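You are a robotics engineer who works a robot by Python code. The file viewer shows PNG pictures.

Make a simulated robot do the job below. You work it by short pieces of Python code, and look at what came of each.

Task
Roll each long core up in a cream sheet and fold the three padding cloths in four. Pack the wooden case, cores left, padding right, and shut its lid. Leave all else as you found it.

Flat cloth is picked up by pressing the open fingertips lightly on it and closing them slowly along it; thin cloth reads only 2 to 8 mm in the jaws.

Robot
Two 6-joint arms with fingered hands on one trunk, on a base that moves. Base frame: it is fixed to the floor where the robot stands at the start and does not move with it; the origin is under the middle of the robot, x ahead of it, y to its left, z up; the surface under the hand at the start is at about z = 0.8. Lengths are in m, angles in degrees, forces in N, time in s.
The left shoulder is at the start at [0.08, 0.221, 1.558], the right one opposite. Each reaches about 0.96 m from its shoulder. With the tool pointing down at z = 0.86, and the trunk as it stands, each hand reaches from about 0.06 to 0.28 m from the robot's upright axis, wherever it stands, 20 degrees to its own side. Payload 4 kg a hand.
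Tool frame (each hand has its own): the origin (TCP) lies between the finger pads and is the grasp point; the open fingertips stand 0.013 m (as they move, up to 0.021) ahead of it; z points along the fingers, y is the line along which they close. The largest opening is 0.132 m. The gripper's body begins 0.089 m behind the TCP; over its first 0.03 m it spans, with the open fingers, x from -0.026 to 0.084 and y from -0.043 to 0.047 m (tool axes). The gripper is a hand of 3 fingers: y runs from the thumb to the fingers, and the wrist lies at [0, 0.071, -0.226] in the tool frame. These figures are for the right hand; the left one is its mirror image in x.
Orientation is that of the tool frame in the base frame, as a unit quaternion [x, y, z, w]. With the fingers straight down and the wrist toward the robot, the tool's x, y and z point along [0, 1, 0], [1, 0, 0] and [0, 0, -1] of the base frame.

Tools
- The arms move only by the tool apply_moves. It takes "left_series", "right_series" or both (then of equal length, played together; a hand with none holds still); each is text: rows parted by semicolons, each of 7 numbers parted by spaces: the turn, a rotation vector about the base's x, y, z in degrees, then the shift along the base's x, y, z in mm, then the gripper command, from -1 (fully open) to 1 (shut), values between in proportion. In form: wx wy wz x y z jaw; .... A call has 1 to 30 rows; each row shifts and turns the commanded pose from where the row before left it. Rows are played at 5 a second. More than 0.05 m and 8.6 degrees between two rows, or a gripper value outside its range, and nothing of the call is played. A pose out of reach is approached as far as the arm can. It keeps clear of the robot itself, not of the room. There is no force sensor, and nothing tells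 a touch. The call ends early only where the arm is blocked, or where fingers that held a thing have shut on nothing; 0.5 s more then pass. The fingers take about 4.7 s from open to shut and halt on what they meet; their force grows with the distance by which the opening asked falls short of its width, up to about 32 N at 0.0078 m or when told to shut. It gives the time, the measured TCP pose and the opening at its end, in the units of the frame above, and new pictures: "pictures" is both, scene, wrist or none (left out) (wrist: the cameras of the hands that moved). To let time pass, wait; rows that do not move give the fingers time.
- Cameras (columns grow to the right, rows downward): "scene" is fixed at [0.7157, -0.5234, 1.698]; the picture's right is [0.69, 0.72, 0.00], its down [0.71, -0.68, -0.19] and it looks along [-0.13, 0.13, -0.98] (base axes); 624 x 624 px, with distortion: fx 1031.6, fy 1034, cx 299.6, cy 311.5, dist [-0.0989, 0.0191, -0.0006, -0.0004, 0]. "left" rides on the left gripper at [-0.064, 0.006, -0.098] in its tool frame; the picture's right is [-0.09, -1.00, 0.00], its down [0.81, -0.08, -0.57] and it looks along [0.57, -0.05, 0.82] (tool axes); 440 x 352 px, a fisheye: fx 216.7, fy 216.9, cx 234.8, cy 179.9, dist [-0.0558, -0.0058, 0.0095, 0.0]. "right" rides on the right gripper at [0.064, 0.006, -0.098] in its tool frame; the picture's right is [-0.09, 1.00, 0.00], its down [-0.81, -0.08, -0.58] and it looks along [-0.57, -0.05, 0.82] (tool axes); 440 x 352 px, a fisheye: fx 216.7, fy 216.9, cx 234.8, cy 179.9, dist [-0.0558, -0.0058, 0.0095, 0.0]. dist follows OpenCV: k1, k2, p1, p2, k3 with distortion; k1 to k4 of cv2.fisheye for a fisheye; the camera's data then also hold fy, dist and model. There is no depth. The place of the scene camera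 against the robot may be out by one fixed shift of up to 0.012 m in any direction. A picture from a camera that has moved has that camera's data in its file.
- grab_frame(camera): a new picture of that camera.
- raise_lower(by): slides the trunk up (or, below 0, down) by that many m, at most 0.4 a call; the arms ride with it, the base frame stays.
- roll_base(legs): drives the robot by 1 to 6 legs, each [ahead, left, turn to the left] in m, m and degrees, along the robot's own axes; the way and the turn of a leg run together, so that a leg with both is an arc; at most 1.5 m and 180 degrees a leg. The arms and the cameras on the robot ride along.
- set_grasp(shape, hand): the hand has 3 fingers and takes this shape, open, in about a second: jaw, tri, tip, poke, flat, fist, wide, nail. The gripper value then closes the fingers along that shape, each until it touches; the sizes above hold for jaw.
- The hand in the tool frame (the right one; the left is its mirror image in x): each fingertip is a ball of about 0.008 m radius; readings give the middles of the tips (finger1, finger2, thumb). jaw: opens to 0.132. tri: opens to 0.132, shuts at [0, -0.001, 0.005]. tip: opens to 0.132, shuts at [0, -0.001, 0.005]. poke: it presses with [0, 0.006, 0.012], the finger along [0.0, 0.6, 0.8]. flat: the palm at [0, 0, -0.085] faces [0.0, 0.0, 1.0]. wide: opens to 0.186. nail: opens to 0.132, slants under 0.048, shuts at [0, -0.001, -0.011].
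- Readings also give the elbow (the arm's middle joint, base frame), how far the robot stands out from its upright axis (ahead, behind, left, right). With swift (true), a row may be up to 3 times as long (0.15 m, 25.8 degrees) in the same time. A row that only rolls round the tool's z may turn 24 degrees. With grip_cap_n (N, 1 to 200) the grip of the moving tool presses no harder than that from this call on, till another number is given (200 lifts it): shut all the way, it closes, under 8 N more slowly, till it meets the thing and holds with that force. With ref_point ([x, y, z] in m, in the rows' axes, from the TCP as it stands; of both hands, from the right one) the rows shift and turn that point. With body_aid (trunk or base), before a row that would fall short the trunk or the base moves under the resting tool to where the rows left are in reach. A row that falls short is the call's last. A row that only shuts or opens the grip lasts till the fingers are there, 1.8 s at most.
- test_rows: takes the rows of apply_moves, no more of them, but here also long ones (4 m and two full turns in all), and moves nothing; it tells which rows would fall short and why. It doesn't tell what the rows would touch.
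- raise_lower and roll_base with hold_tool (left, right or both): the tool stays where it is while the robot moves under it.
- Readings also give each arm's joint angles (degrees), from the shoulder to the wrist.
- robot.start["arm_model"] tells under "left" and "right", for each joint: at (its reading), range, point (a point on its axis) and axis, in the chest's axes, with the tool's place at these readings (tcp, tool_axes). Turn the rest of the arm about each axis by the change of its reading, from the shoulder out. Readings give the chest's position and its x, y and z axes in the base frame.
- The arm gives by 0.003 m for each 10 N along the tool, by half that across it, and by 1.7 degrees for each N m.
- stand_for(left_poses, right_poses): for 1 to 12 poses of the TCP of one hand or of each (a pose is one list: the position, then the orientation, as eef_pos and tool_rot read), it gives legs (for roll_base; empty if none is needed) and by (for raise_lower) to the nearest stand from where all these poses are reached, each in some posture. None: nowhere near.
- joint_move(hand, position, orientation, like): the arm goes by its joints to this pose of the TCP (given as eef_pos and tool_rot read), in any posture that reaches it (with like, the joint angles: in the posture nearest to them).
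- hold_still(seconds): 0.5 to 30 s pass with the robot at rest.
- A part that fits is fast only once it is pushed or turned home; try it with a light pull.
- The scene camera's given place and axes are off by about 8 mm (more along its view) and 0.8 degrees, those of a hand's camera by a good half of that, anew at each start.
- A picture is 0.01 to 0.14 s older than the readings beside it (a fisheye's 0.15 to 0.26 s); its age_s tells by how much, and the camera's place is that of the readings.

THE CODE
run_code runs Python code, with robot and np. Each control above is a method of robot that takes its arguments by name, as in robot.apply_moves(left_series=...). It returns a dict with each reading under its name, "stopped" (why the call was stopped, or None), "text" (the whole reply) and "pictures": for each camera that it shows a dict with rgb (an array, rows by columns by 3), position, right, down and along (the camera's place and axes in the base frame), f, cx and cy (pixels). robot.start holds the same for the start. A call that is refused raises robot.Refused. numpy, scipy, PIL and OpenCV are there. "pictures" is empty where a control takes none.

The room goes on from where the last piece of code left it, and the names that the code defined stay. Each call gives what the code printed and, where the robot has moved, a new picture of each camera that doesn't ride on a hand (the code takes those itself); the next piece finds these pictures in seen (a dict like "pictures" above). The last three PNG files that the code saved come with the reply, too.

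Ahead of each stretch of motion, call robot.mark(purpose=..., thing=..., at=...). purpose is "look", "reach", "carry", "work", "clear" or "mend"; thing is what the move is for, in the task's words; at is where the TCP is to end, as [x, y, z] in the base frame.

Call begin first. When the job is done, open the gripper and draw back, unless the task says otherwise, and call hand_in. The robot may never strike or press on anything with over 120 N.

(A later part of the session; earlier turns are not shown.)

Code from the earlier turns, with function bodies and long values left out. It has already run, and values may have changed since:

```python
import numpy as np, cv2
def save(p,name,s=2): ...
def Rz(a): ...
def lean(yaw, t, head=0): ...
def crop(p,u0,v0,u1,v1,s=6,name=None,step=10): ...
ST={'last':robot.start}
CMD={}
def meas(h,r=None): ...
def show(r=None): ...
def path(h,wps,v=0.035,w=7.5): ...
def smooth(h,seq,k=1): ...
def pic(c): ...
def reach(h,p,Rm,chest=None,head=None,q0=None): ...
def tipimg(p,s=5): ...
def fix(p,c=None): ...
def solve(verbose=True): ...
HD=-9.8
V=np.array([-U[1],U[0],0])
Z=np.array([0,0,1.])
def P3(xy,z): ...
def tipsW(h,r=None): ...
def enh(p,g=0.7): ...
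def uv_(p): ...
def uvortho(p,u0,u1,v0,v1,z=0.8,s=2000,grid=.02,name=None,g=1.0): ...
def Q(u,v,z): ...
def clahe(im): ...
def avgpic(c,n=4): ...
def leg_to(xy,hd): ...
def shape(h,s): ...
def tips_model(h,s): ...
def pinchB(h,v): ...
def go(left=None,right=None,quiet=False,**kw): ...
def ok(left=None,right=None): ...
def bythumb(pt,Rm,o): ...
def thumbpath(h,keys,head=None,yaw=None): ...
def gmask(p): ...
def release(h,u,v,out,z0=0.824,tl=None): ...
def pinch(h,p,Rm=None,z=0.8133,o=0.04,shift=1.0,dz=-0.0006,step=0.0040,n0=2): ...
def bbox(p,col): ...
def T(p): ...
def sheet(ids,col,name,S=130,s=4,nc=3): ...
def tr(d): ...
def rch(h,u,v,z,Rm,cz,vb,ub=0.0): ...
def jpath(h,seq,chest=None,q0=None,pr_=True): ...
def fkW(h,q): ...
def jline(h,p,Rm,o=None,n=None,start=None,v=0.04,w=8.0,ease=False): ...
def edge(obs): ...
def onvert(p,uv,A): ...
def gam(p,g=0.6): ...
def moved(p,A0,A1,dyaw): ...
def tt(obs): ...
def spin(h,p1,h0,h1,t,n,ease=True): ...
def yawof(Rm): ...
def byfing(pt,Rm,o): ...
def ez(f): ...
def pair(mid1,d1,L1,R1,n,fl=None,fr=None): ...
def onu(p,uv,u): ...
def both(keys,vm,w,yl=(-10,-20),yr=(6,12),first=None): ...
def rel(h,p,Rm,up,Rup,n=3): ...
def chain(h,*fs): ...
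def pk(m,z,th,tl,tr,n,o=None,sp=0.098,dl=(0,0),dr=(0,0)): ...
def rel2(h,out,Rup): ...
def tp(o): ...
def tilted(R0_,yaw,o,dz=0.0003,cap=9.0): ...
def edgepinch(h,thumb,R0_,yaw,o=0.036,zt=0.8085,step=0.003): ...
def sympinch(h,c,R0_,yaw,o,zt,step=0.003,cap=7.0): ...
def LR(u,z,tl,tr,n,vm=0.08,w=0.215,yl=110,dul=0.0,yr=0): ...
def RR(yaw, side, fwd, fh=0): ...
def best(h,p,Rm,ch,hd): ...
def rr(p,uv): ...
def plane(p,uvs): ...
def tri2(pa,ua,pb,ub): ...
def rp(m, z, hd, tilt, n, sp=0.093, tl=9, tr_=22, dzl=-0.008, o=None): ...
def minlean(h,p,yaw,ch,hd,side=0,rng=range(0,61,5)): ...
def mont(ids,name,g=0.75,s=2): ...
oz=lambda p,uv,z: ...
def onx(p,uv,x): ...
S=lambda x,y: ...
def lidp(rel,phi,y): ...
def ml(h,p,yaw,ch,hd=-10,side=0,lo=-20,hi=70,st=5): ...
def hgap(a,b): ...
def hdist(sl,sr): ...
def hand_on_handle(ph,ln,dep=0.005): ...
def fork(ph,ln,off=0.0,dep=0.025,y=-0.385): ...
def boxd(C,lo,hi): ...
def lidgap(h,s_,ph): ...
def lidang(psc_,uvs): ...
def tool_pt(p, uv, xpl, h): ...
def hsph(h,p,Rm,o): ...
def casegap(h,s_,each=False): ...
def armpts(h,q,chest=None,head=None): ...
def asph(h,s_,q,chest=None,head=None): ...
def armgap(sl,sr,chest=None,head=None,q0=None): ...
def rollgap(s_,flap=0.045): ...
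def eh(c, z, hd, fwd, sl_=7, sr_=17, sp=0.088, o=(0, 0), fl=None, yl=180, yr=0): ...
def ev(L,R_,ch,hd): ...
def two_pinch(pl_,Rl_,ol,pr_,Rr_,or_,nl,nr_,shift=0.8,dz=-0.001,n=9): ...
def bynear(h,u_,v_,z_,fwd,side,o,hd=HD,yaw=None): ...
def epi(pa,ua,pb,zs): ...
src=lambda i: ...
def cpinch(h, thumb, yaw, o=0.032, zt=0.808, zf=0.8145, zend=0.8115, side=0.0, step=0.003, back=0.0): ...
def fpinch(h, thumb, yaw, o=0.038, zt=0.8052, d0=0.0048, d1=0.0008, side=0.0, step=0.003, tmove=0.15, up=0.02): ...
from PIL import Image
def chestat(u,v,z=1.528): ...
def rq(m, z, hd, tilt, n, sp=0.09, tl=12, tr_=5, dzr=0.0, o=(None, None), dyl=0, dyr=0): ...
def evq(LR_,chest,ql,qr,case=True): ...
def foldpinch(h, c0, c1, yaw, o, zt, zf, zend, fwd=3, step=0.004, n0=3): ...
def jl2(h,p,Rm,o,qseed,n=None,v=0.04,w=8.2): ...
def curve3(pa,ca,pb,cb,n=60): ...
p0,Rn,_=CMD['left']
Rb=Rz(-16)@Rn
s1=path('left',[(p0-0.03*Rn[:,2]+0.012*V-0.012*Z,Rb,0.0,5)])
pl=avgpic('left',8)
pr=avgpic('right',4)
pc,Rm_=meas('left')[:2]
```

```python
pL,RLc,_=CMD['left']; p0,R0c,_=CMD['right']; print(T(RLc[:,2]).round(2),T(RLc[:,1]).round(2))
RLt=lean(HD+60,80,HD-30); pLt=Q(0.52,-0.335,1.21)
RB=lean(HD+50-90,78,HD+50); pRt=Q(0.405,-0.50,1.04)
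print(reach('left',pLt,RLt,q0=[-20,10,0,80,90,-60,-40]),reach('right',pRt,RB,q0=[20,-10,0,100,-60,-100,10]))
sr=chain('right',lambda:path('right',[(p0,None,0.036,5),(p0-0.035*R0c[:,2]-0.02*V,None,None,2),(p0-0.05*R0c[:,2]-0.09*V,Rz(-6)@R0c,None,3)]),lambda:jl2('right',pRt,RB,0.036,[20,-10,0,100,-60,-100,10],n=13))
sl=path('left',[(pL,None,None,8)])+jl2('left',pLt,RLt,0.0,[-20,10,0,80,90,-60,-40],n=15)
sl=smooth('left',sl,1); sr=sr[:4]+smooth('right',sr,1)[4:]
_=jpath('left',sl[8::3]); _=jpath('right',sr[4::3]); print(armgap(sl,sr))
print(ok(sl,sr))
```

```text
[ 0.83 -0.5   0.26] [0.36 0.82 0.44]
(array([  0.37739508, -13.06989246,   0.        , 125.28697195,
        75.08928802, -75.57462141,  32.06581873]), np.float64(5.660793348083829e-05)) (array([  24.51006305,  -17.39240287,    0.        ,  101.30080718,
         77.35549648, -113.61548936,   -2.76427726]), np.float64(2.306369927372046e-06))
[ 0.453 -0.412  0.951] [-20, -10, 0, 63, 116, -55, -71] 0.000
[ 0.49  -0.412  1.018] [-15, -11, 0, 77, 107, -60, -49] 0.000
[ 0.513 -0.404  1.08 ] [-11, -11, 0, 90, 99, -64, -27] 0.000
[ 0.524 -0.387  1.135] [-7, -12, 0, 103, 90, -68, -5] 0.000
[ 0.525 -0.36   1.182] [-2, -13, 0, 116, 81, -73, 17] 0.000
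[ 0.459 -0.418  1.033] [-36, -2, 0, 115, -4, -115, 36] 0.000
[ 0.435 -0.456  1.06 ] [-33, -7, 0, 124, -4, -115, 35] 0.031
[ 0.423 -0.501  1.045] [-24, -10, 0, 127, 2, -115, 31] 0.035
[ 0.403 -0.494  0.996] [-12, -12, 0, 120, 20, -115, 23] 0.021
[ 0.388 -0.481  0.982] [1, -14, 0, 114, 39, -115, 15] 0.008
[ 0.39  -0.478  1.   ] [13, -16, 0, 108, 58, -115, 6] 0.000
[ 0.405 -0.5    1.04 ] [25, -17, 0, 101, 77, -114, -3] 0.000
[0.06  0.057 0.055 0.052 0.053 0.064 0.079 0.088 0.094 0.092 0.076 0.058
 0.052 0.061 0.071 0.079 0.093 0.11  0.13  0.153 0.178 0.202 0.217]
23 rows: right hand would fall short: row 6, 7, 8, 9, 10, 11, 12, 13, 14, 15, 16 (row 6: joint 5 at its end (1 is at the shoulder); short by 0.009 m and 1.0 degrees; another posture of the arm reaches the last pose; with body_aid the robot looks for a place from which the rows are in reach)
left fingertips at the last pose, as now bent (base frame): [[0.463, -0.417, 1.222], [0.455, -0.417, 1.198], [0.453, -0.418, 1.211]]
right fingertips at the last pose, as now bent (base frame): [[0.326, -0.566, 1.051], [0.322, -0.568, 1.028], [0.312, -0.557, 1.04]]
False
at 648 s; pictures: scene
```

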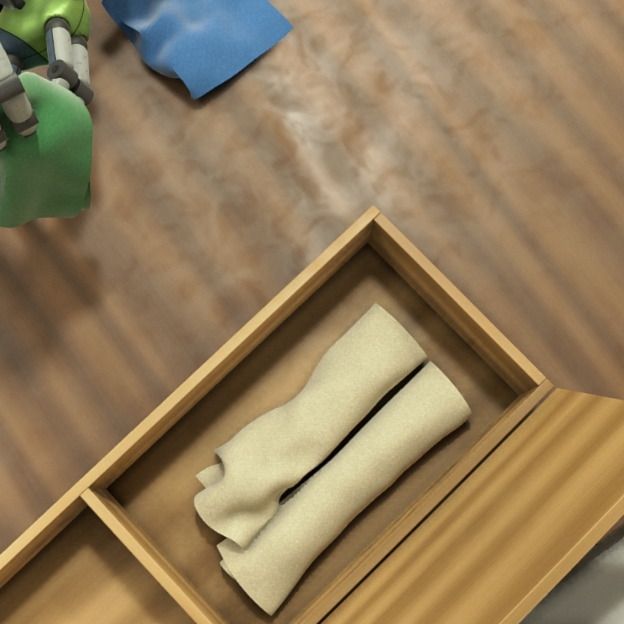

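```python
RB=lean(HD+42-90,78,HD+42); pRt=Q(0.395,-0.49,1.04)
Rm1=lean(HD-3,50,HD-3)
sr=chain('right',lambda:path('right',[(p0,None,0.036,5),(p0-0.028*R0c[:,2]-0.02*V,lean(HD,46,HD-5),None,2),(Q(0.42,-0.515,1.05),lean(HD-6,55,HD+3),None,3),(Q(0.395,-0.53,1.045),lean(HD-25,68,HD+22),None,6),(pRt,RB,None,7)]))
sr=sr[:4]+smooth('right',sr,1)[4:]
_=jpath('right',sr[4::3]); print(armgap(sl,sr))
if ok(sl,sr) and min(armgap(sl,sr))>0.02:
    robot.mark(purpose='mend',thing='green padding cloth',at=pLt.tolist())
    r=go(sl,sr)
    pr=avgpic('right',3); pl=avgpic('left',3); ps=avgpic('scene',3)
    Image.fromarray(np.hstack([gam(pl,0.8)['rgb'],gam(pr,0.8)['rgb']])).resize((1760,704),Image.LANCZOS).save('b.png')
```

```text
[ 0.459 -0.418  1.033] [-36, -2, 0, 115, -4, -115, 36] 0.000
[ 0.435 -0.46   1.051] [-33, -14, 0, 127, -5, -105, 33] 0.000
[ 0.416 -0.518  1.049] [-15, -28, 0, 133, 8, -86, 20] 0.000
[ 0.403 -0.525  1.047] [3, -33, 0, 131, 31, -80, 2] 0.000
[ 0.395 -0.524  1.044] [18, -33, 0, 125, 50, -88, -10] 0.000
[ 0.395 -0.507  1.042] [22, -28, 0, 116, 65, -98, -7] 0.000
[ 0.395 -0.49   1.04 ] [23, -24, 0, 106, 79, -104, -3] 0.000
[0.06  0.057 0.055 0.052 0.052 0.061 0.072 0.079 0.088 0.091 0.086 0.082
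 0.085 0.095 0.107 0.118 0.129 0.139 0.152 0.167 0.183 0.199 0.212]
23 rows: right hand would fall short: row 17, 18, 19, 20, 21, 22, 23 (row 17: the arm would meet the robot's body; short by 0.004 m and 6.0 degrees; the last pose is in reach with the trunk moved by 0.05 m; with body_aid the robot looks for a place from which the rows are in reach)
left fingertips at the last pose, as now bent (base frame): [[0.463, -0.417, 1.222], [0.455, -0.417, 1.198], [0.453, -0.418, 1.211]]
right fingertips at the last pose, as now bent (base frame): [[0.318, -0.556, 1.052], [0.313, -0.558, 1.028], [0.305, -0.545, 1.04]]
at 648 s; pictures: scene
```

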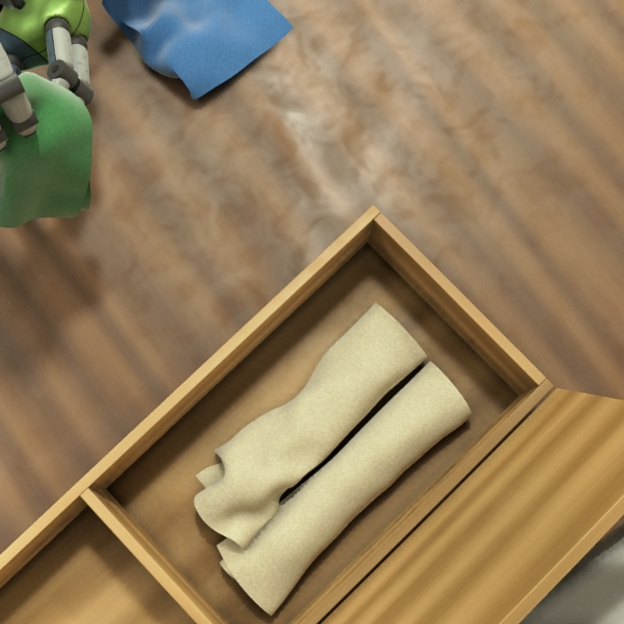

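```python
RB=lean(HD+45-90,78,HD+45); pRt=Q(0.43,-0.53,1.045); pLt=Q(0.545,-0.385,1.215)
sr=chain('right',lambda:path('right',[(p0,None,0.036,5),(p0-0.028*R0c[:,2]-0.02*V,lean(HD,46,HD-5),None,2),(Q(0.43,-0.515,1.05),lean(HD-6,55,HD+3),None,3),(Q(0.425,-0.55,1.045),lean(HD-25,68,HD+22),None,6),(pRt,RB,None,7)]))
sr=sr[:4]+smooth('right',sr,1)[4:]
sl=smooth('left',path('left',[(pL,None,None,8)])+jl2('left',pLt,RLt,0.0,[-20,10,0,80,90,-60,-40],n=15),1)
_=jpath('right',sr[4::3]); print(armgap(sl,sr))
if ok(sl,sr) and min(armgap(sl,sr))>0.02:
    robot.mark(purpose='mend',thing='green padding cloth',at=pLt.tolist())
    r=go(sl,sr)
    pr=avgpic('right',3); pl=avgpic('left',3); ps=avgpic('scene',3)
    Image.fromarray(np.hstack([gam(pl,0.8)['rgb'],gam(pr,0.8)['rgb']])).resize((1760,704),Image.LANCZOS).save('b.png')
```

```text
[ 0.459 -0.418  1.033] [-36, -2, 0, 115, -4, -115, 36] 0.000
[ 0.439 -0.46   1.051] [-32, -14, 0, 126, -5, -105, 33] 0.000
[ 0.429 -0.521  1.049] [-13, -26, 0, 132, 8, -87, 18] 0.000
[ 0.427 -0.538  1.047] [7, -29, 0, 129, 31, -84, 0] 0.000
[ 0.426 -0.547  1.045] [21, -27, 0, 121, 50, -92, -10] 0.000
[ 0.428 -0.539  1.045] [26, -21, 0, 112, 64, -105, -6] 0.000
[ 0.43  -0.53   1.045] [28, -15, 0, 100, 78, -112, -1] 0.000
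[0.06  0.057 0.055 0.052 0.052 0.061 0.072 0.078 0.084 0.084 0.078 0.071
 0.07  0.076 0.088 0.101 0.11  0.12  0.134 0.15  0.168 0.187 0.204]
23 rows: right hand would fall short: row 16, 17, 18, 19, 20, 21, 22, 23 (row 16: the arm would meet the robot's body; short by 0.003 m and 4.0 degrees; another posture of the arm reaches the last pose; with body_aid the robot looks for a place from which the rows are in reach)
left fingertips at the last pose, as now bent (base frame): [[0.479, -0.47, 1.227], [0.471, -0.471, 1.203], [0.47, -0.471, 1.216]]
right fingertips at the last pose, as now bent (base frame): [[0.345, -0.6, 1.056], [0.341, -0.602, 1.033], [0.332, -0.59, 1.045]]
at 648 s; pictures: scene
```

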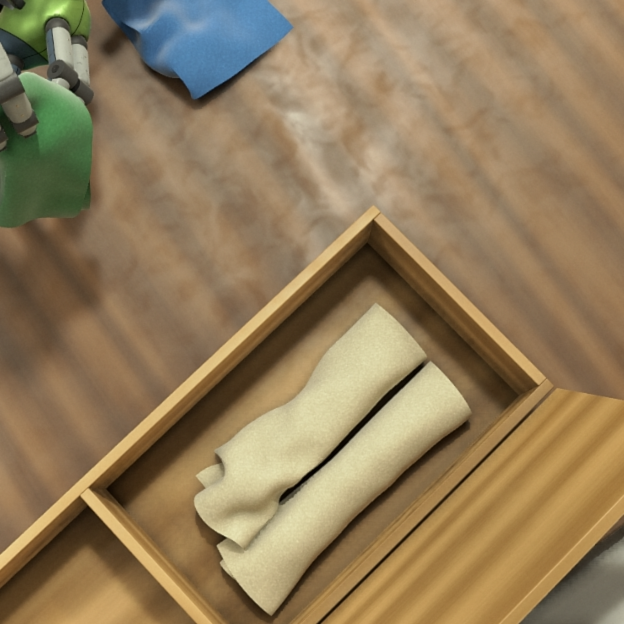

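```python
pLt=Q(0.55,-0.33,1.215)
sl=smooth('left',path('left',[(pL,None,None,8)])+jl2('left',pLt,RLt,0.0,[-20,10,0,80,90,-60,-40],n=15),1)
for hd,pt,vm in [(40,Q(0.425,-0.45,1.045),-0.49),(35,Q(0.42,-0.44,1.045),-0.48)]:
    RB=lean(HD+hd-90,78,HD+hd); pRt=pt
    sr=chain('right',lambda:path('right',[(p0,None,0.036,5),(p0-0.028*R0c[:,2]-0.02*V,lean(HD,46,HD-5),None,2),(Q(0.425,-0.505,1.05),lean(HD-6,55,HD+3),None,3),(Q(0.415,vm,1.045),lean(HD-25,66,HD+18),None,6),(pRt,RB,None,7)]))
    sr=sr[:4]+smooth('right',sr,1)[4:]
    _=jpath('right',sr[13::3]); g=armgap(sl,sr); print(g)
    good=ok(sl,sr) and min(g)>0.015
    if good: break
if good:
    robot.mark(purpose='mend',thing='green padding cloth',at=pLt.tolist())
    r=go(sl,sr)
    pr=avgpic('right',3); pl=avgpic('left',3); ps=avgpic('scene',3)
    Image.fromarray(np.hstack([gam(pl,0.8)['rgb'],gam(pr,0.8)['rgb']])).resize((1760,704),Image.LANCZOS).save('b.png')
```

```text
[ 0.418 -0.495  1.047] [-10, -31, 0, 130, 23, -76, 17] 0.000
[ 0.416 -0.484  1.045] [0, -31, 0, 125, 43, -74, 6] 0.000
[ 0.421 -0.467  1.045] [7, -27, 0, 117, 63, -83, 2] 0.000
[ 0.425 -0.45   1.045] [10, -23, 0, 106, 81, -90, 1] 0.000
[0.06  0.057 0.055 0.052 0.052 0.061 0.071 0.077 0.082 0.082 0.072 0.062
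 0.063 0.067 0.072 0.082 0.094 0.108 0.124 0.141 0.159 0.176 0.195]
23 rows: every row is in reach
left fingertips at the last pose, as now bent (base frame): [[0.494, -0.417, 1.227], [0.485, -0.417, 1.203], [0.484, -0.418, 1.216]]
right fingertips at the last pose, as now bent (base frame): [[0.354, -0.521, 1.056], [0.349, -0.523, 1.033], [0.341, -0.51, 1.045]]
t 653.8 stopped None base [-0.0633, -0.3818, -9.8] chest z 1.5282
left [ 0.4866 -0.4182  1.2148] err mm [ 0.8  0.6 -0.2] ang 0.1 open 0.0048 q [2, -9, 0, 123, 76, -77, 33]
right [ 0.3447 -0.517   1.0456] err mm [ 2.5 -1.2  0.6] ang 0.3 open 0.0346 q [10, -23, 0, 107, 81, -90, 1]
at 657 s; pictures: scene, b.png
```

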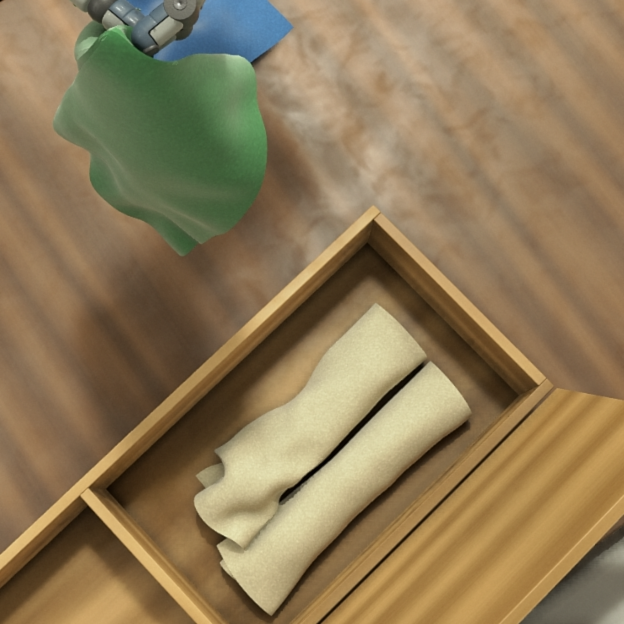

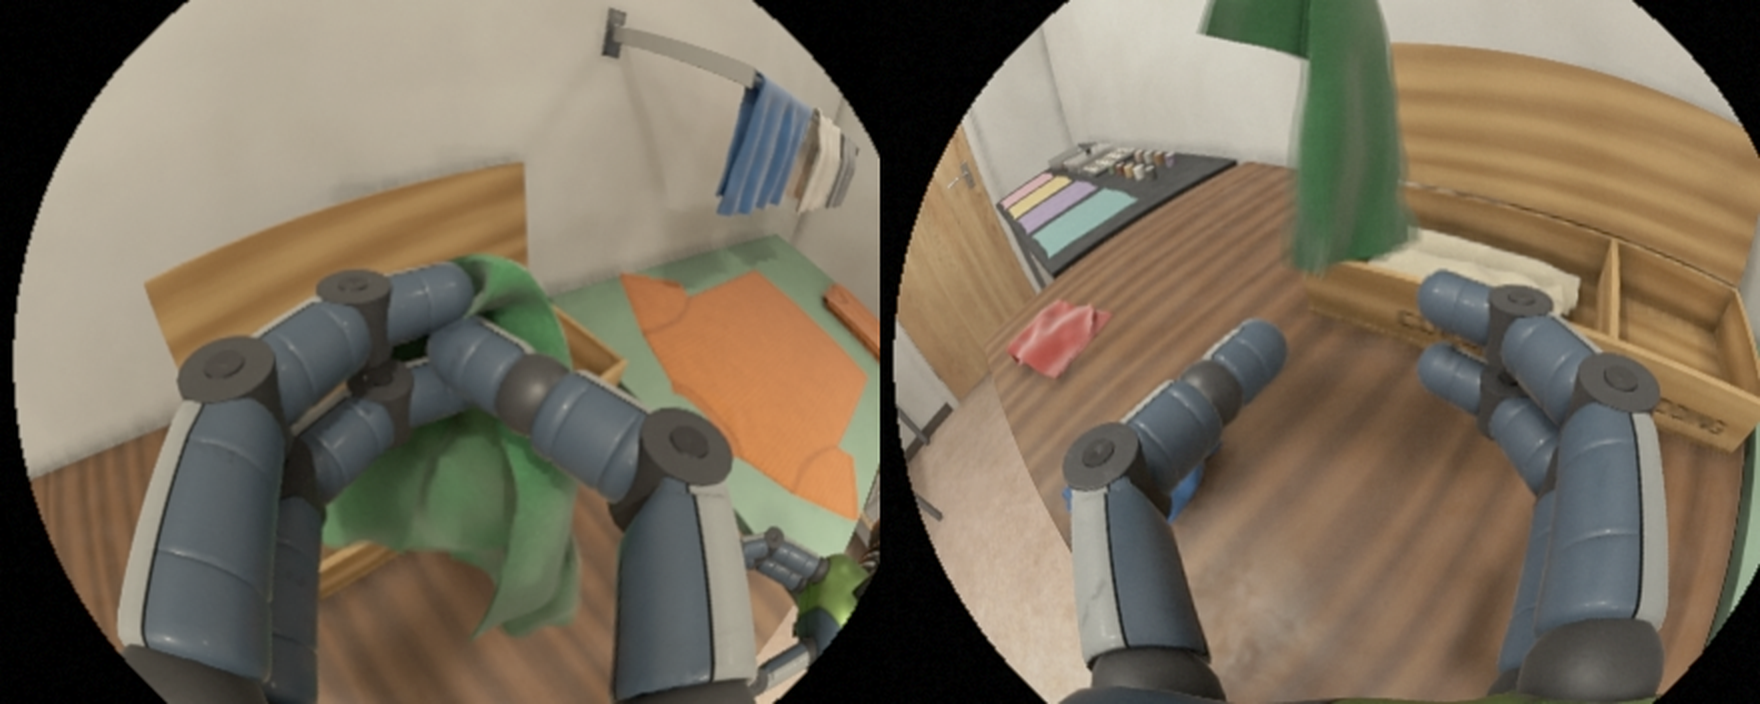

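```python
import time
def mv(c):
    a=pic(c)['rgb'].astype(float); time.sleep(0.4); b=pic(c)['rgb'].astype(float); return (np.abs(a-b).mean(2)>25).sum()
print(mv('right'),mv('right'))
pr=avgpic('right',5); pl=avgpic('left',5); ps=avgpic('scene',3)
crop(gam(pr,.55),140,0,300,160,6,'a.png'); crop(gam(pl,.55),140,170,310,340,6,'b.png'); crop(gam(ps,.7),30,0,300,280,3,'c.png'); show()
```

```text
0 21122
t 653.8 stopped None base [-0.0633, -0.3818, -9.8] chest z 1.5282
left [ 0.4866 -0.4182  1.2148] err mm [ 0.8  0.6 -0.2] ang 0.1 open 0.0048 q [2, -9, 0, 123, 76, -77, 33]
right [ 0.3447 -0.517   1.0456] err mm [ 2.5 -1.2  0.6] ang 0.3 open 0.0346 q [10, -23, 0, 107, 81, -90, 1]
at 657 s; pictures: a.png, b.png, c.png
```

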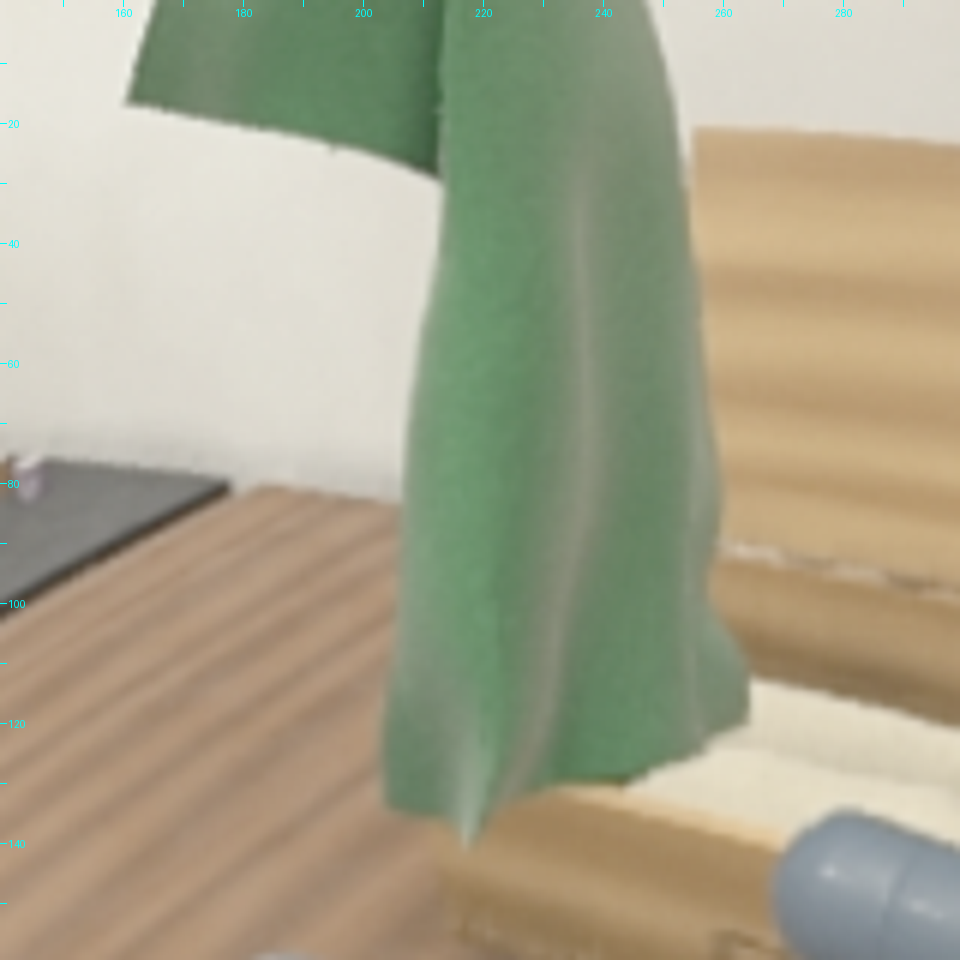

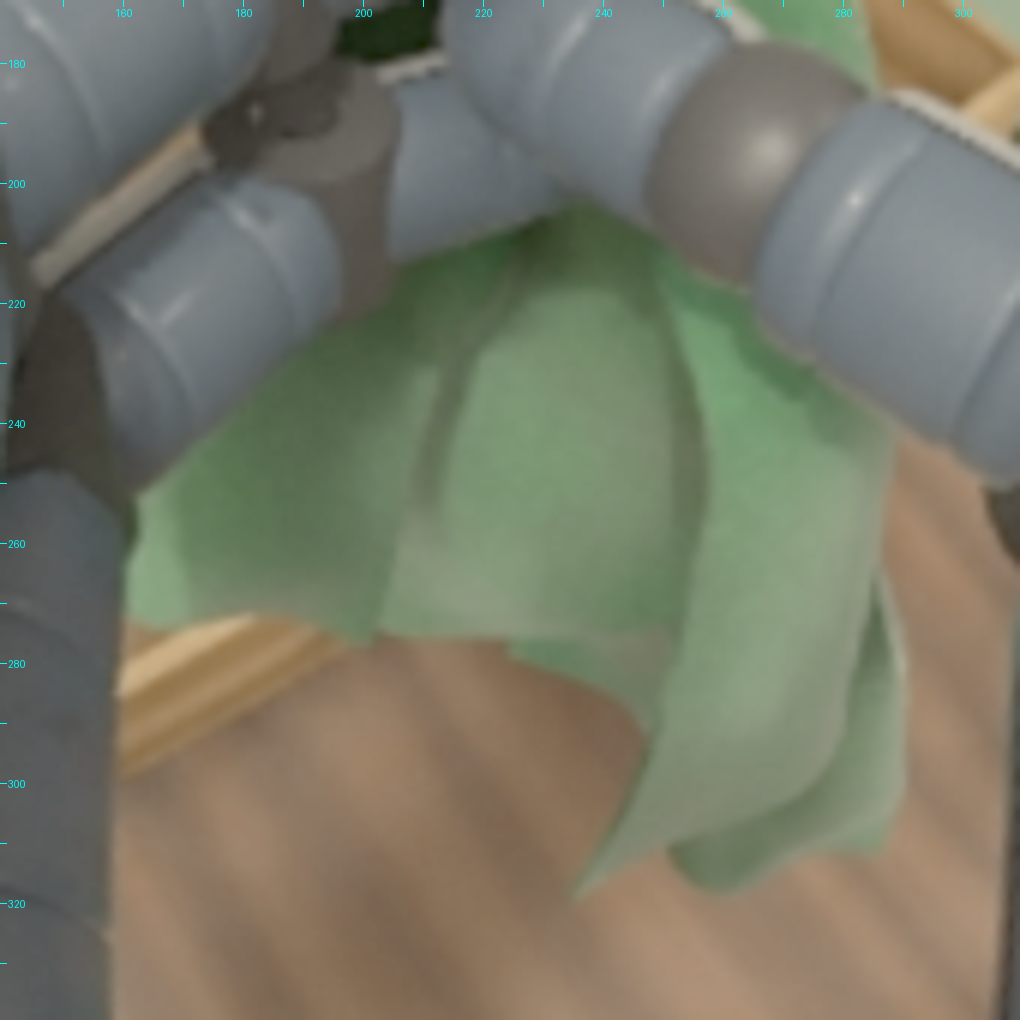

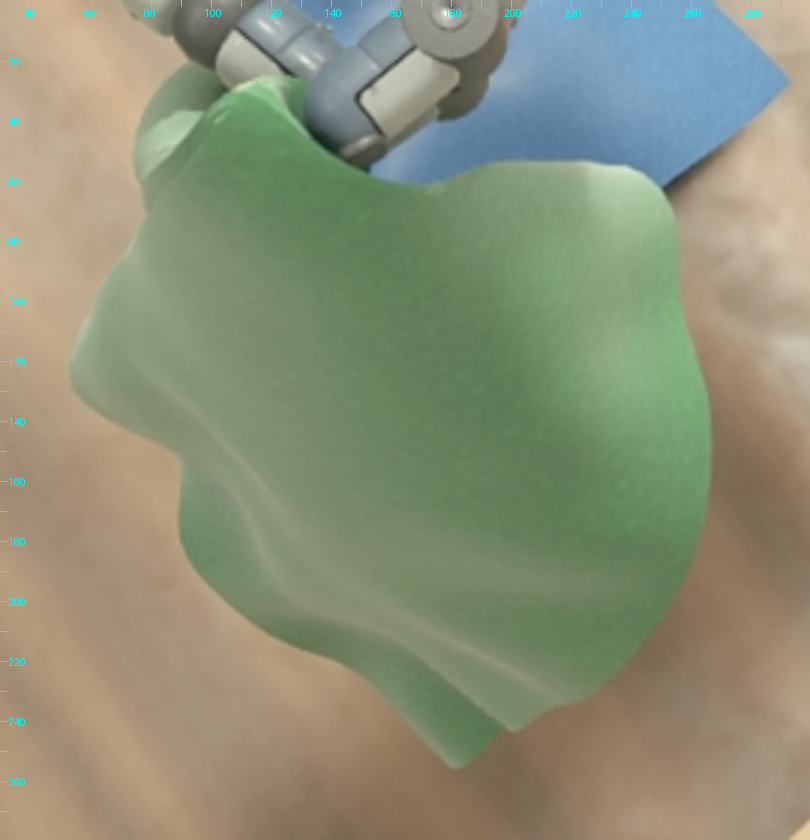

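```python
r=robot.hold_still(seconds=2.0); ST['last']=r
pr=avgpic('right',5); pl=avgpic('left',5); ps=avgpic('scene',3)
crop(gam(pr,.55),140,0,300,160,6,'a.png'); crop(gam(pl,.55),140,170,310,340,6,'b.png'); crop(gam(ps,.7),30,0,300,280,3,'c.png'); show()
```

```text
t 658.7 stopped None base [-0.0633, -0.3818, -9.8] chest z 1.5282
left [ 0.4863 -0.4186  1.2151] err mm [0.5 0.2 0.1] ang 0.1 open 0.0048 q [2, -9, 0, 123, 76, -77, 33]
right [ 0.3453 -0.5167  1.0451] err mm [ 3.1 -0.9  0.1] ang 0.2 open 0.0346 q [10, -23, 0, 107, 81, -89, 1]
at 659 s; pictures: scene, a.png, b.png, c.png
```

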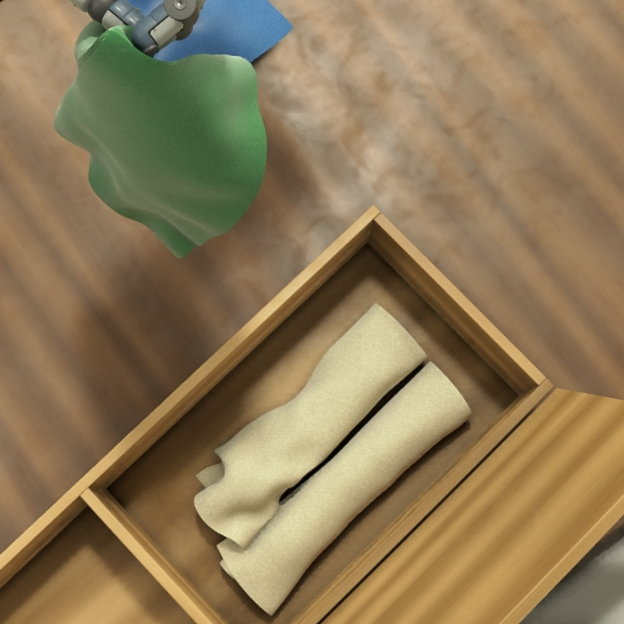

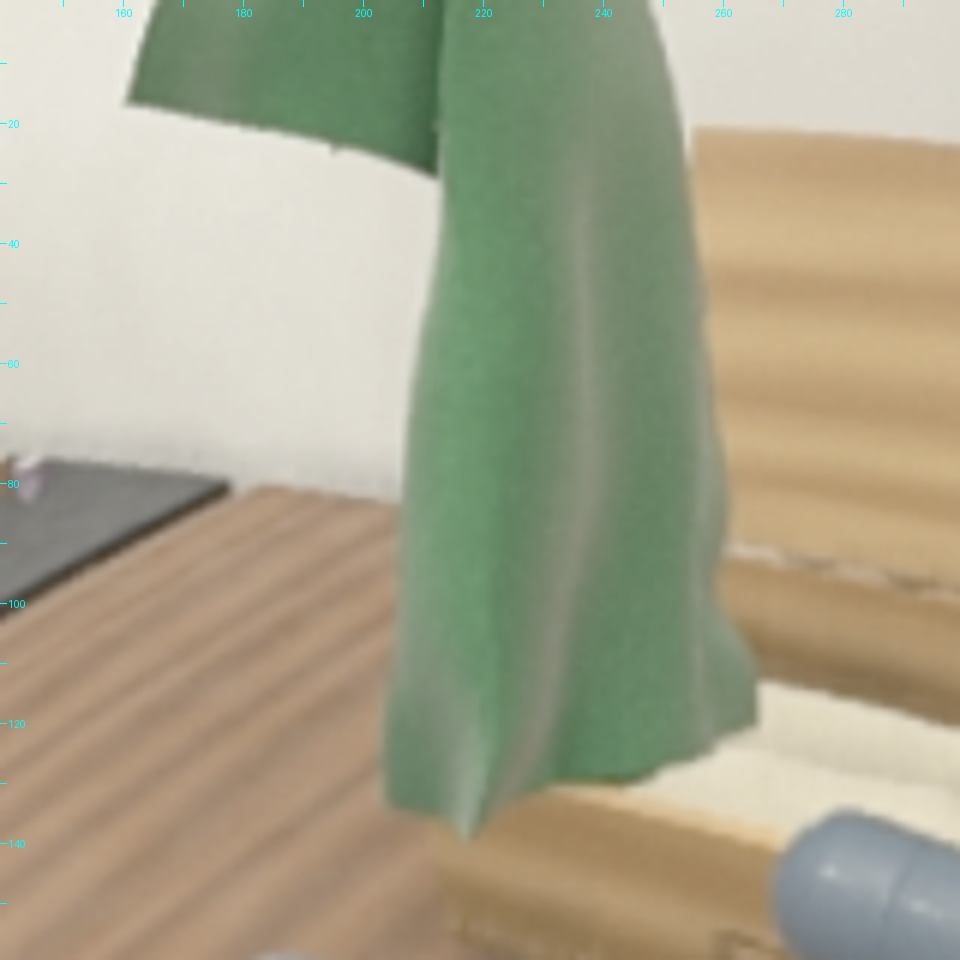

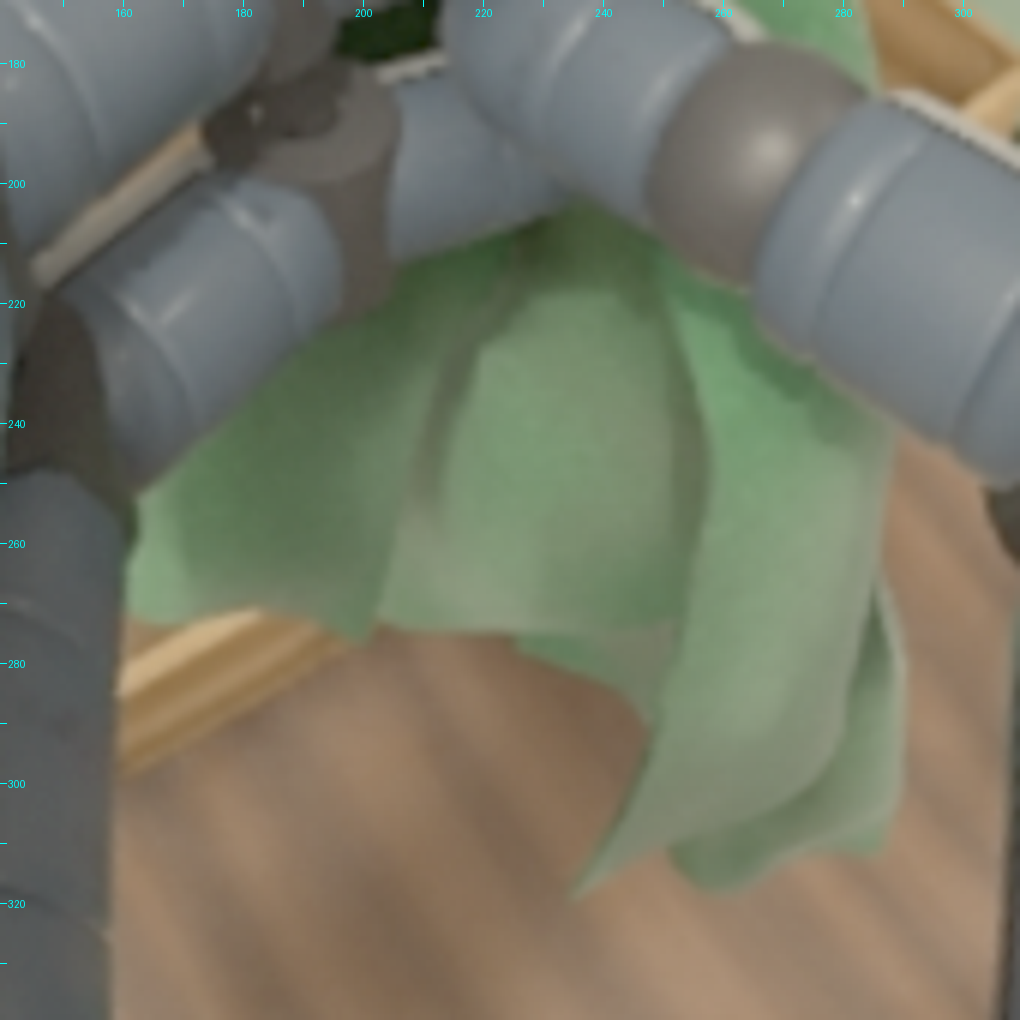

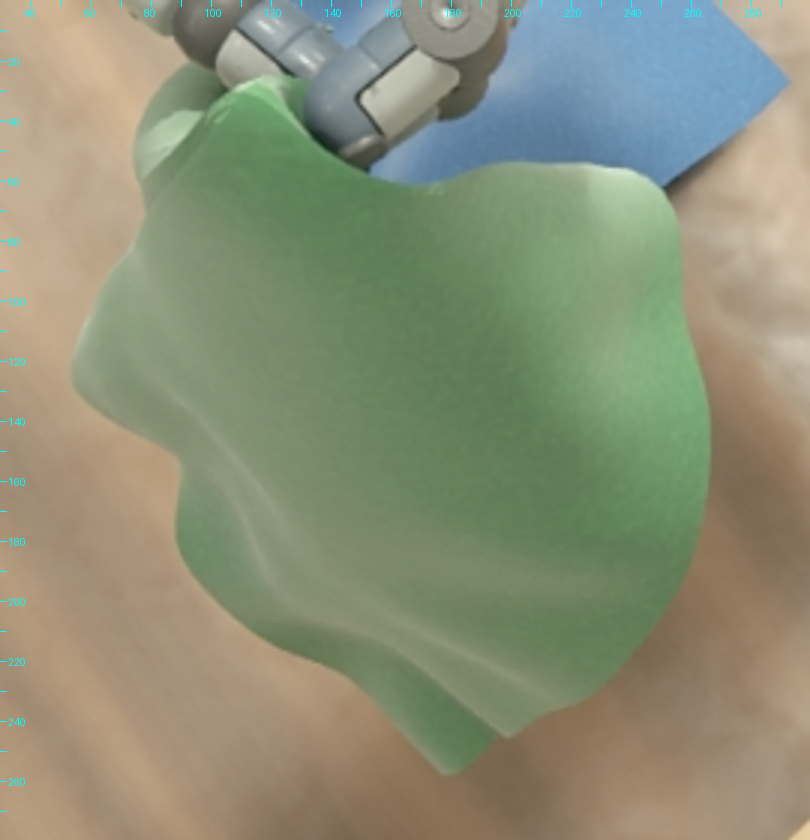

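```python
pLm=meas('left')[0]
Lp={'a':(235,320),'b':(201,276),'c':(225,277),'d':(287,311),'e':(260,317)}; Rp_={'A':(217,140),'B':(161,16),'C':(203,133),'D':(266,120),'E':(195,25)}; Sp={'s1':(179,257),'s2':(199,245),'s3':(53,125),'s4':(250,62)}
for n1,(p1,D1),n2,(p2,D2) in [('L',(pl,Lp),'R',(pr,Rp_)),('L',(pl,Lp),'S',(ps,Sp)),('R',(pr,Rp_),'S',(ps,Sp))]:
    for k1,u1 in D1.items():
        for k2,u2 in D2.items():
            X,e=tri2(p1,u1,p2,u2)
            if e<0.008 and 0.85<X[2]<1.25: print(k1,k2,T(X).round(3),'err %.4f'%e,'dist %.3f'%np.linalg.norm(X-pLm))
```

```text
a B [ 0.495 -0.31   1.132] err 0.0046 dist 0.102
a C [ 0.504 -0.33   0.983] err 0.0035 dist 0.237
b E [ 0.543 -0.305  1.111] err 0.0011 dist 0.107
c E [ 0.531 -0.322  1.113] err 0.0028 dist 0.105
d A [ 0.475 -0.388  1.014] err 0.0008 dist 0.223
d B [ 0.478 -0.344  1.132] err 0.0034 dist 0.112
e B [ 0.487 -0.325  1.132] err 0.0013 dist 0.105
e C [ 0.487 -0.356  1.003] err 0.0023 dist 0.223
c s1 [ 0.584 -0.363  0.923] err 0.0039 dist 0.296
d s3 [ 0.475 -0.391  1.008] err 0.0004 dist 0.229
A s3 [ 0.476 -0.389  1.013] err 0.0038 dist 0.223
D s1 [ 0.594 -0.365  0.965] err 0.0030 dist 0.257
at 659 s; pictures: none, as the robot has not moved
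```

```python
E1=curve3(pr,[(161,16),(175,19),(190,22),(203,25),(212,28)],pl,[(235,320),(243,314),(252,310),(265,306),(275,300),(280,290),(283,275)],20)
E2=curve3(pr,[(162,12),(164,6),(165,1)],pl,[(235,320),(242,305),(248,292),(252,275),(256,255)],20)
print(T(CMD['left'][1][:,2]).round(2))
for hd in (-30,0,20,40):
  for t in (80,60):
    a=reach('left',Q(0.55,-0.33,1.215),lean(HD+hd+90,t,HD+hd),q0=[2,-9,0,123,76,-77,33]); print(hd,t,np.round(a[0]).astype(int).tolist(),round(a[1],3))
```

```text
[161.  16.] [242. 315.] [ 0.494 -0.315  1.132] 0.0001
[175.  19.] [270. 303.] [ 0.492 -0.34   1.125] 0.0001
[190.  22.] [279. 292.] [ 0.497 -0.354  1.119] 0.0002
[203.  25.] [282. 282.] [ 0.504 -0.362  1.114] 0.0002
[212.  28.] [283. 277.] [ 0.508 -0.368  1.11 ] 0.0
[162.  12.] [239. 312.] [ 0.497 -0.313  1.137] 0.0002
[164.   6.] [241. 306.] [ 0.499 -0.316  1.143] 0.0002
[165.   1.] [243. 302.] [ 0.501 -0.317  1.149] 0.0
[ 0.85 -0.49 -0.17]
-30 80 [1, -8, 0, 122, 75, -77, 33] 0.0
-30 60 [-1, 0, 0, 126, 62, -91, 60] 0.0
0 80 [-21, -16, 0, 128, 34, -36, 65] 0.0
0 60 [-19, -7, 0, 134, 26, -64, 88] 0.0
20 80 [-36, -11, 0, 124, -28, -35, 123] 0.0
20 60 [-32, -4, 0, 130, -9, -60, 118] 0.0
40 80 [-45, -1, 0, 114, -60, -53, 150] 0.0
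40 60 [-41, 4, 0, 122, -36, -68, 142] 0.0
at 659 s; pictures: none, as the robot has not moved
```

```python
off=Q(0.494,-0.312,1.132)-pLm
res=[]
for (u_,v_,z_) in [(0.55,-0.30,1.15),(0.55,-0.38,1.15),(0.52,-0.33,1.15)]:
  for rot in (60,80,100):
    for t,lh in ((55,None),(35,0),(25,0),(35,-25)):
        yaw=60+rot; hdL=(-30+rot) if lh is None else lh
        Rm=lean(HD+yaw,t,HD+hdL); pt=Q(u_,v_,z_)
        a=reach('left',pt,Rm,q0=[-30,0,0,120,0,-70,130])
        hr=90+rot-180; Cn=pt+Rz(rot)@off; RB=lean(HD+hr-90,80,HD+hr)
        b_=best('right',Cn,RB,None,None) if False else min([reach('right',Cn,RB,q0=q) for q in ([-20,-15,0,120,-30,-40,120],[-20,-15,0,120,30,-40,60],[-20,-15,0,120,90,-40,0])],key=lambda x:round(x[1],4))
        g=armgap([(pt,Rm,0.005)],[(Cn,RB,0.03)],q0={'left':a[0],'right':b_[0]})[0]
        if a[1]<0.002 and b_[1]<0.002: print((u_,v_,z_),rot,t,lh,np.round(a[0]).astype(int).tolist(),np.round(b_[0]).astype(int).tolist(),g)
```

```text
(0.55, -0.3, 1.15) 60 55 None [-31, -6, 0, 124, -17, -56, 131] [-58, -1, 0, 89, 99, 48, 2] 0.01
(0.55, -0.3, 1.15) 60 35 0 [-13, -3, 0, 128, 25, -65, 124] [-58, -1, 0, 89, 99, 48, 2] 0.034
(0.55, -0.3, 1.15) 60 25 0 [-12, 3, 0, 125, 25, -78, 130] [-58, -1, 0, 89, 99, 48, 2] 0.02
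(0.55, -0.3, 1.15) 60 35 -25 [-4, -3, 0, 125, 46, -66, 120] [-58, -1, 0, 89, 99, 48, 2] 0.044
(0.55, -0.3, 1.15) 80 55 None [-38, 3, 0, 115, -41, -67, 154] [-47, -11, 0, 99, -68, -17, 166] 0.024
(0.55, -0.3, 1.15) 80 35 0 [-17, -6, 0, 128, 11, -54, 147] [-47, -11, 0, 99, -68, -17, 166] 0.05
(0.55, -0.3, 1.15) 80 25 0 [-15, 1, 0, 126, 12, -68, 151] [-47, -11, 0, 99, -68, -17, 166] 0.057
(0.55, -0.3, 1.15) 80 35 -25 [-7, -6, 0, 127, 33, -54, 142] [-47, -11, 0, 99, -68, -17, 166] 0.056
(0.55, -0.3, 1.15) 100 55 None [-40, 12, 0, 102, -55, -80, 170] [-29, -13, 0, 101, 75, -22, 20] 0.024
(0.55, -0.3, 1.15) 100 35 -25 [-12, -7, 0, 128, 13, -47, 171] [-29, -13, 0, 101, 75, -22, 20] 0.058
(0.55, -0.38, 1.15) 60 55 None [-42, 2, 0, 116, -27, -59, 141] [-50, -11, 0, 99, 100, 40, 0] 0.015
(0.55, -0.38, 1.15) 60 35 0 [-26, 1, 0, 123, 12, -62, 135] [-50, -11, 0, 99, 100, 40, 0] 0.044
(0.55, -0.38, 1.15) 60 25 0 [-24, 7, 0, 121, 15, -74, 139] [-50, -11, 0, 99, 100, 40, 0] 0.05
(0.55, -0.38, 1.15) 60 35 -25 [-18, -1, 0, 123, 34, -59, 129] [-50, -11, 0, 99, 100, 40, 0] 0.051
(0.55, -0.38, 1.15) 80 55 None [-46, 10, 0, 105, -47, -71, 162] [-34, -19, 0, 106, -37, -6, 134] 0.024
(0.55, -0.38, 1.15) 80 35 0 [-30, -1, 0, 123, -4, -53, 161] [-34, -19, 0, 106, -37, -6, 134] 0.05
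(0.55, -0.38, 1.15) 80 25 0 [-27, 5, 0, 121, 1, -66, 161] [-34, -19, 0, 106, -37, -6, 134] 0.057
(0.55, -0.38, 1.15) 80 35 -25 [-21, -3, 0, 124, 18, -49, 155] [-34, -19, 0, 106, -37, -6, 134] 0.056
(0.52, -0.33, 1.15) 60 55 None [-39, -7, 0, 125, -24, -59, 138] [-60, -7, 0, 96, 99, 49, 2] 0.012
(0.52, -0.33, 1.15) 60 35 0 [-20, -6, 0, 131, 18, -63, 130] [-60, -7, 0, 96, 99, 49, 2] 0.044
(0.52, -0.33, 1.15) 60 25 0 [-18, 0, 0, 129, 20, -76, 135] [-60, -7, 0, 96, 99, 49, 2] 0.033
(0.52, -0.33, 1.15) 60 35 -25 [-10, -7, 0, 129, 41, -63, 124] [-60, -7, 0, 96, 99, 49, 2] 0.051
(0.52, -0.33, 1.15) 80 55 None [-44, 2, 0, 115, -45, -71, 159] [-47, -17, 0, 105, -72, -17, 170] 0.024
(0.52, -0.33, 1.15) 80 35 0 [-24, -8, 0, 131, 2, -53, 155] [-47, -17, 0, 105, -72, -17, 170] 0.05
(0.52, -0.33, 1.15) 80 25 0 [-22, -2, 0, 129, 6, -67, 157] [-47, -17, 0, 105, -72, -17, 170] 0.057
(0.52, -0.33, 1.15) 80 35 -25 [-14, -9, 0, 130, 26, -51, 148] [-47, -17, 0, 105, -72, -17, 170] 0.056
at 659 s; pictures: none, as the robot has not moved
```

```python
pLt=Q(0.55,-0.33,1.19); RLt=lean(HD+150,35,HD-25)
sl=smooth('left',jl2('left',pLt,RLt,0.0,[-12,-7,0,128,20,-50,160],w=7.0),1); sl+=[sl[-1]]*5
_=jpath('left',sl[::4]); g=armgap(sl,None); print(g)
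if ok(sl,None) and min(g)>0.02:
    robot.mark(purpose='mend',thing='green padding cloth',at=pLt.tolist())
    r=go(sl,None); time.sleep(1.5)
    pr=avgpic('right',4); pl=avgpic('left',4); ps=avgpic('scene',3)
    Image.fromarray(np.hstack([gam(pl,0.7)['rgb'],gam(pr,0.7)['rgb']])).resize((1760,704),Image.LANCZOS).save('b.png')
```

```text
[ 0.554 -0.327  1.203] [0, -8, 0, 122, 72, -75, 41] 0.000
[ 0.559 -0.313  1.168] [-4, -6, 0, 124, 57, -70, 74] 0.000
[ 0.554 -0.305  1.157] [-8, -5, 0, 127, 42, -65, 107] 0.000
[ 0.549 -0.313  1.168] [-12, -3, 0, 129, 27, -59, 140] 0.000
[ 0.55 -0.33  1.19] [-15, -2, 0, 131, 16, -55, 164] 0.000
[ 0.55 -0.33  1.19] [-15, -2, 0, 131, 16, -55, 164] 0.000
[0.191 0.189 0.188 0.187 0.188 0.189 0.191 0.193 0.192 0.19  0.188 0.187
 0.186 0.184 0.184 0.185 0.185 0.185 0.185 0.185 0.185]
21 rows: every row is in reach
left fingertips at the last pose, as now bent (base frame): [[0.491, -0.406, 1.184], [0.478, -0.427, 1.188], [0.485, -0.417, 1.192]]
t 663.6 stopped None base [-0.0633, -0.3818, -9.8] chest z 1.5282
left [ 0.4865 -0.4178  1.1903] err mm [0.7 1.  0.3] ang 0.3 open 0.0044 q [-14, -4, 0, 132, 16, -55, 164]
right [ 0.3454 -0.5169  1.0451] err mm [ 3.2 -1.1  0.1] ang 0.1 open 0.0346 q [10, -23, 0, 107, 81, -89, 1]
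at 666 s; pictures: scene, b.png
```

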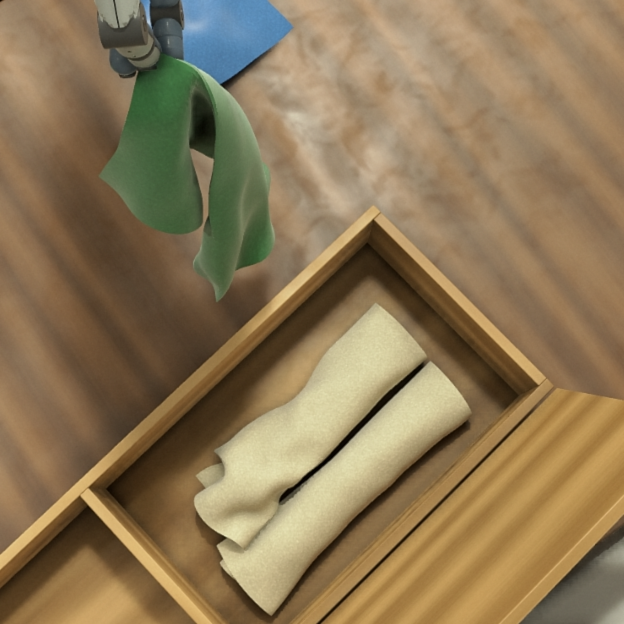

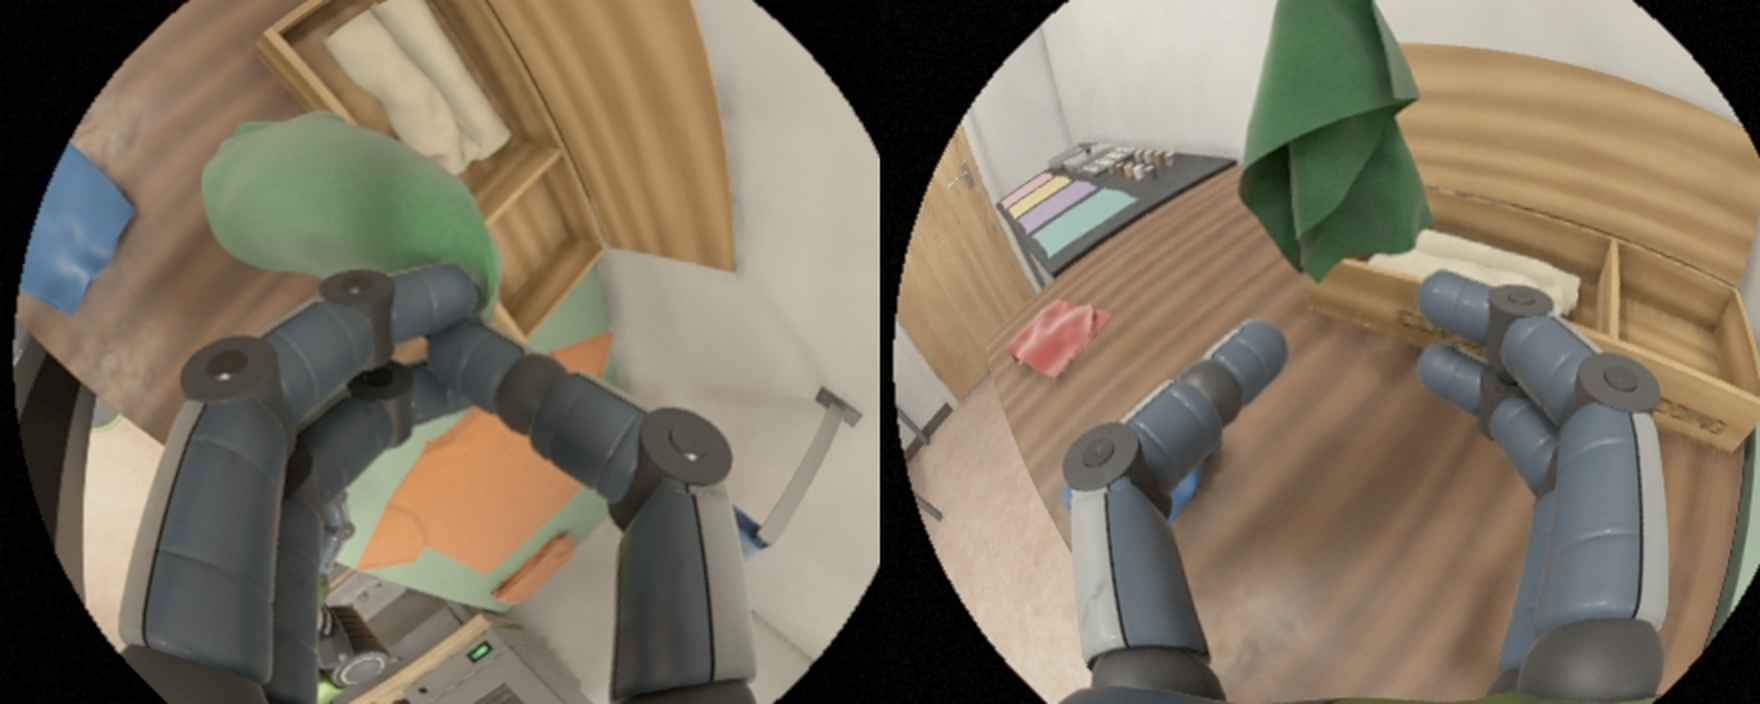

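```python
pLm=meas('left')[0]
crop(gam(pr,.55),170,0,300,150,6,'a.png'); crop(gam(ps,.7),80,40,290,310,3,'c.png')
Rp_={'A':(269,48),'B':(218,140),'C':(275,112),'D':(259,56),'E':(181,95)}; Sp={'s1':(99,177),'s2':(217,302),'s3':(193,266),'s4':(270,252)}
for k1,u1 in Rp_.items():
    for k2,u2 in Sp.items():
        X,e=tri2(pr,u1,ps,u2)
        if e<0.01 and 0.85<X[2]<1.25: print(k1,k2,T(X).round(3),'err %.4f'%e,'dist %.3f'%np.linalg.norm(X-pLm))
```

```text
A s1 [ 0.557 -0.389  1.082] err 0.0085 dist 0.124
C s2 [ 0.635 -0.359  0.956] err 0.0065 dist 0.251
C s3 [ 0.61  -0.365  0.972] err 0.0072 dist 0.229
D s1 [ 0.551 -0.385  1.072] err 0.0001 dist 0.131
D s4 [ 0.647 -0.319  1.043] err 0.0021 dist 0.176
at 666 s; pictures: a.png, c.png
```

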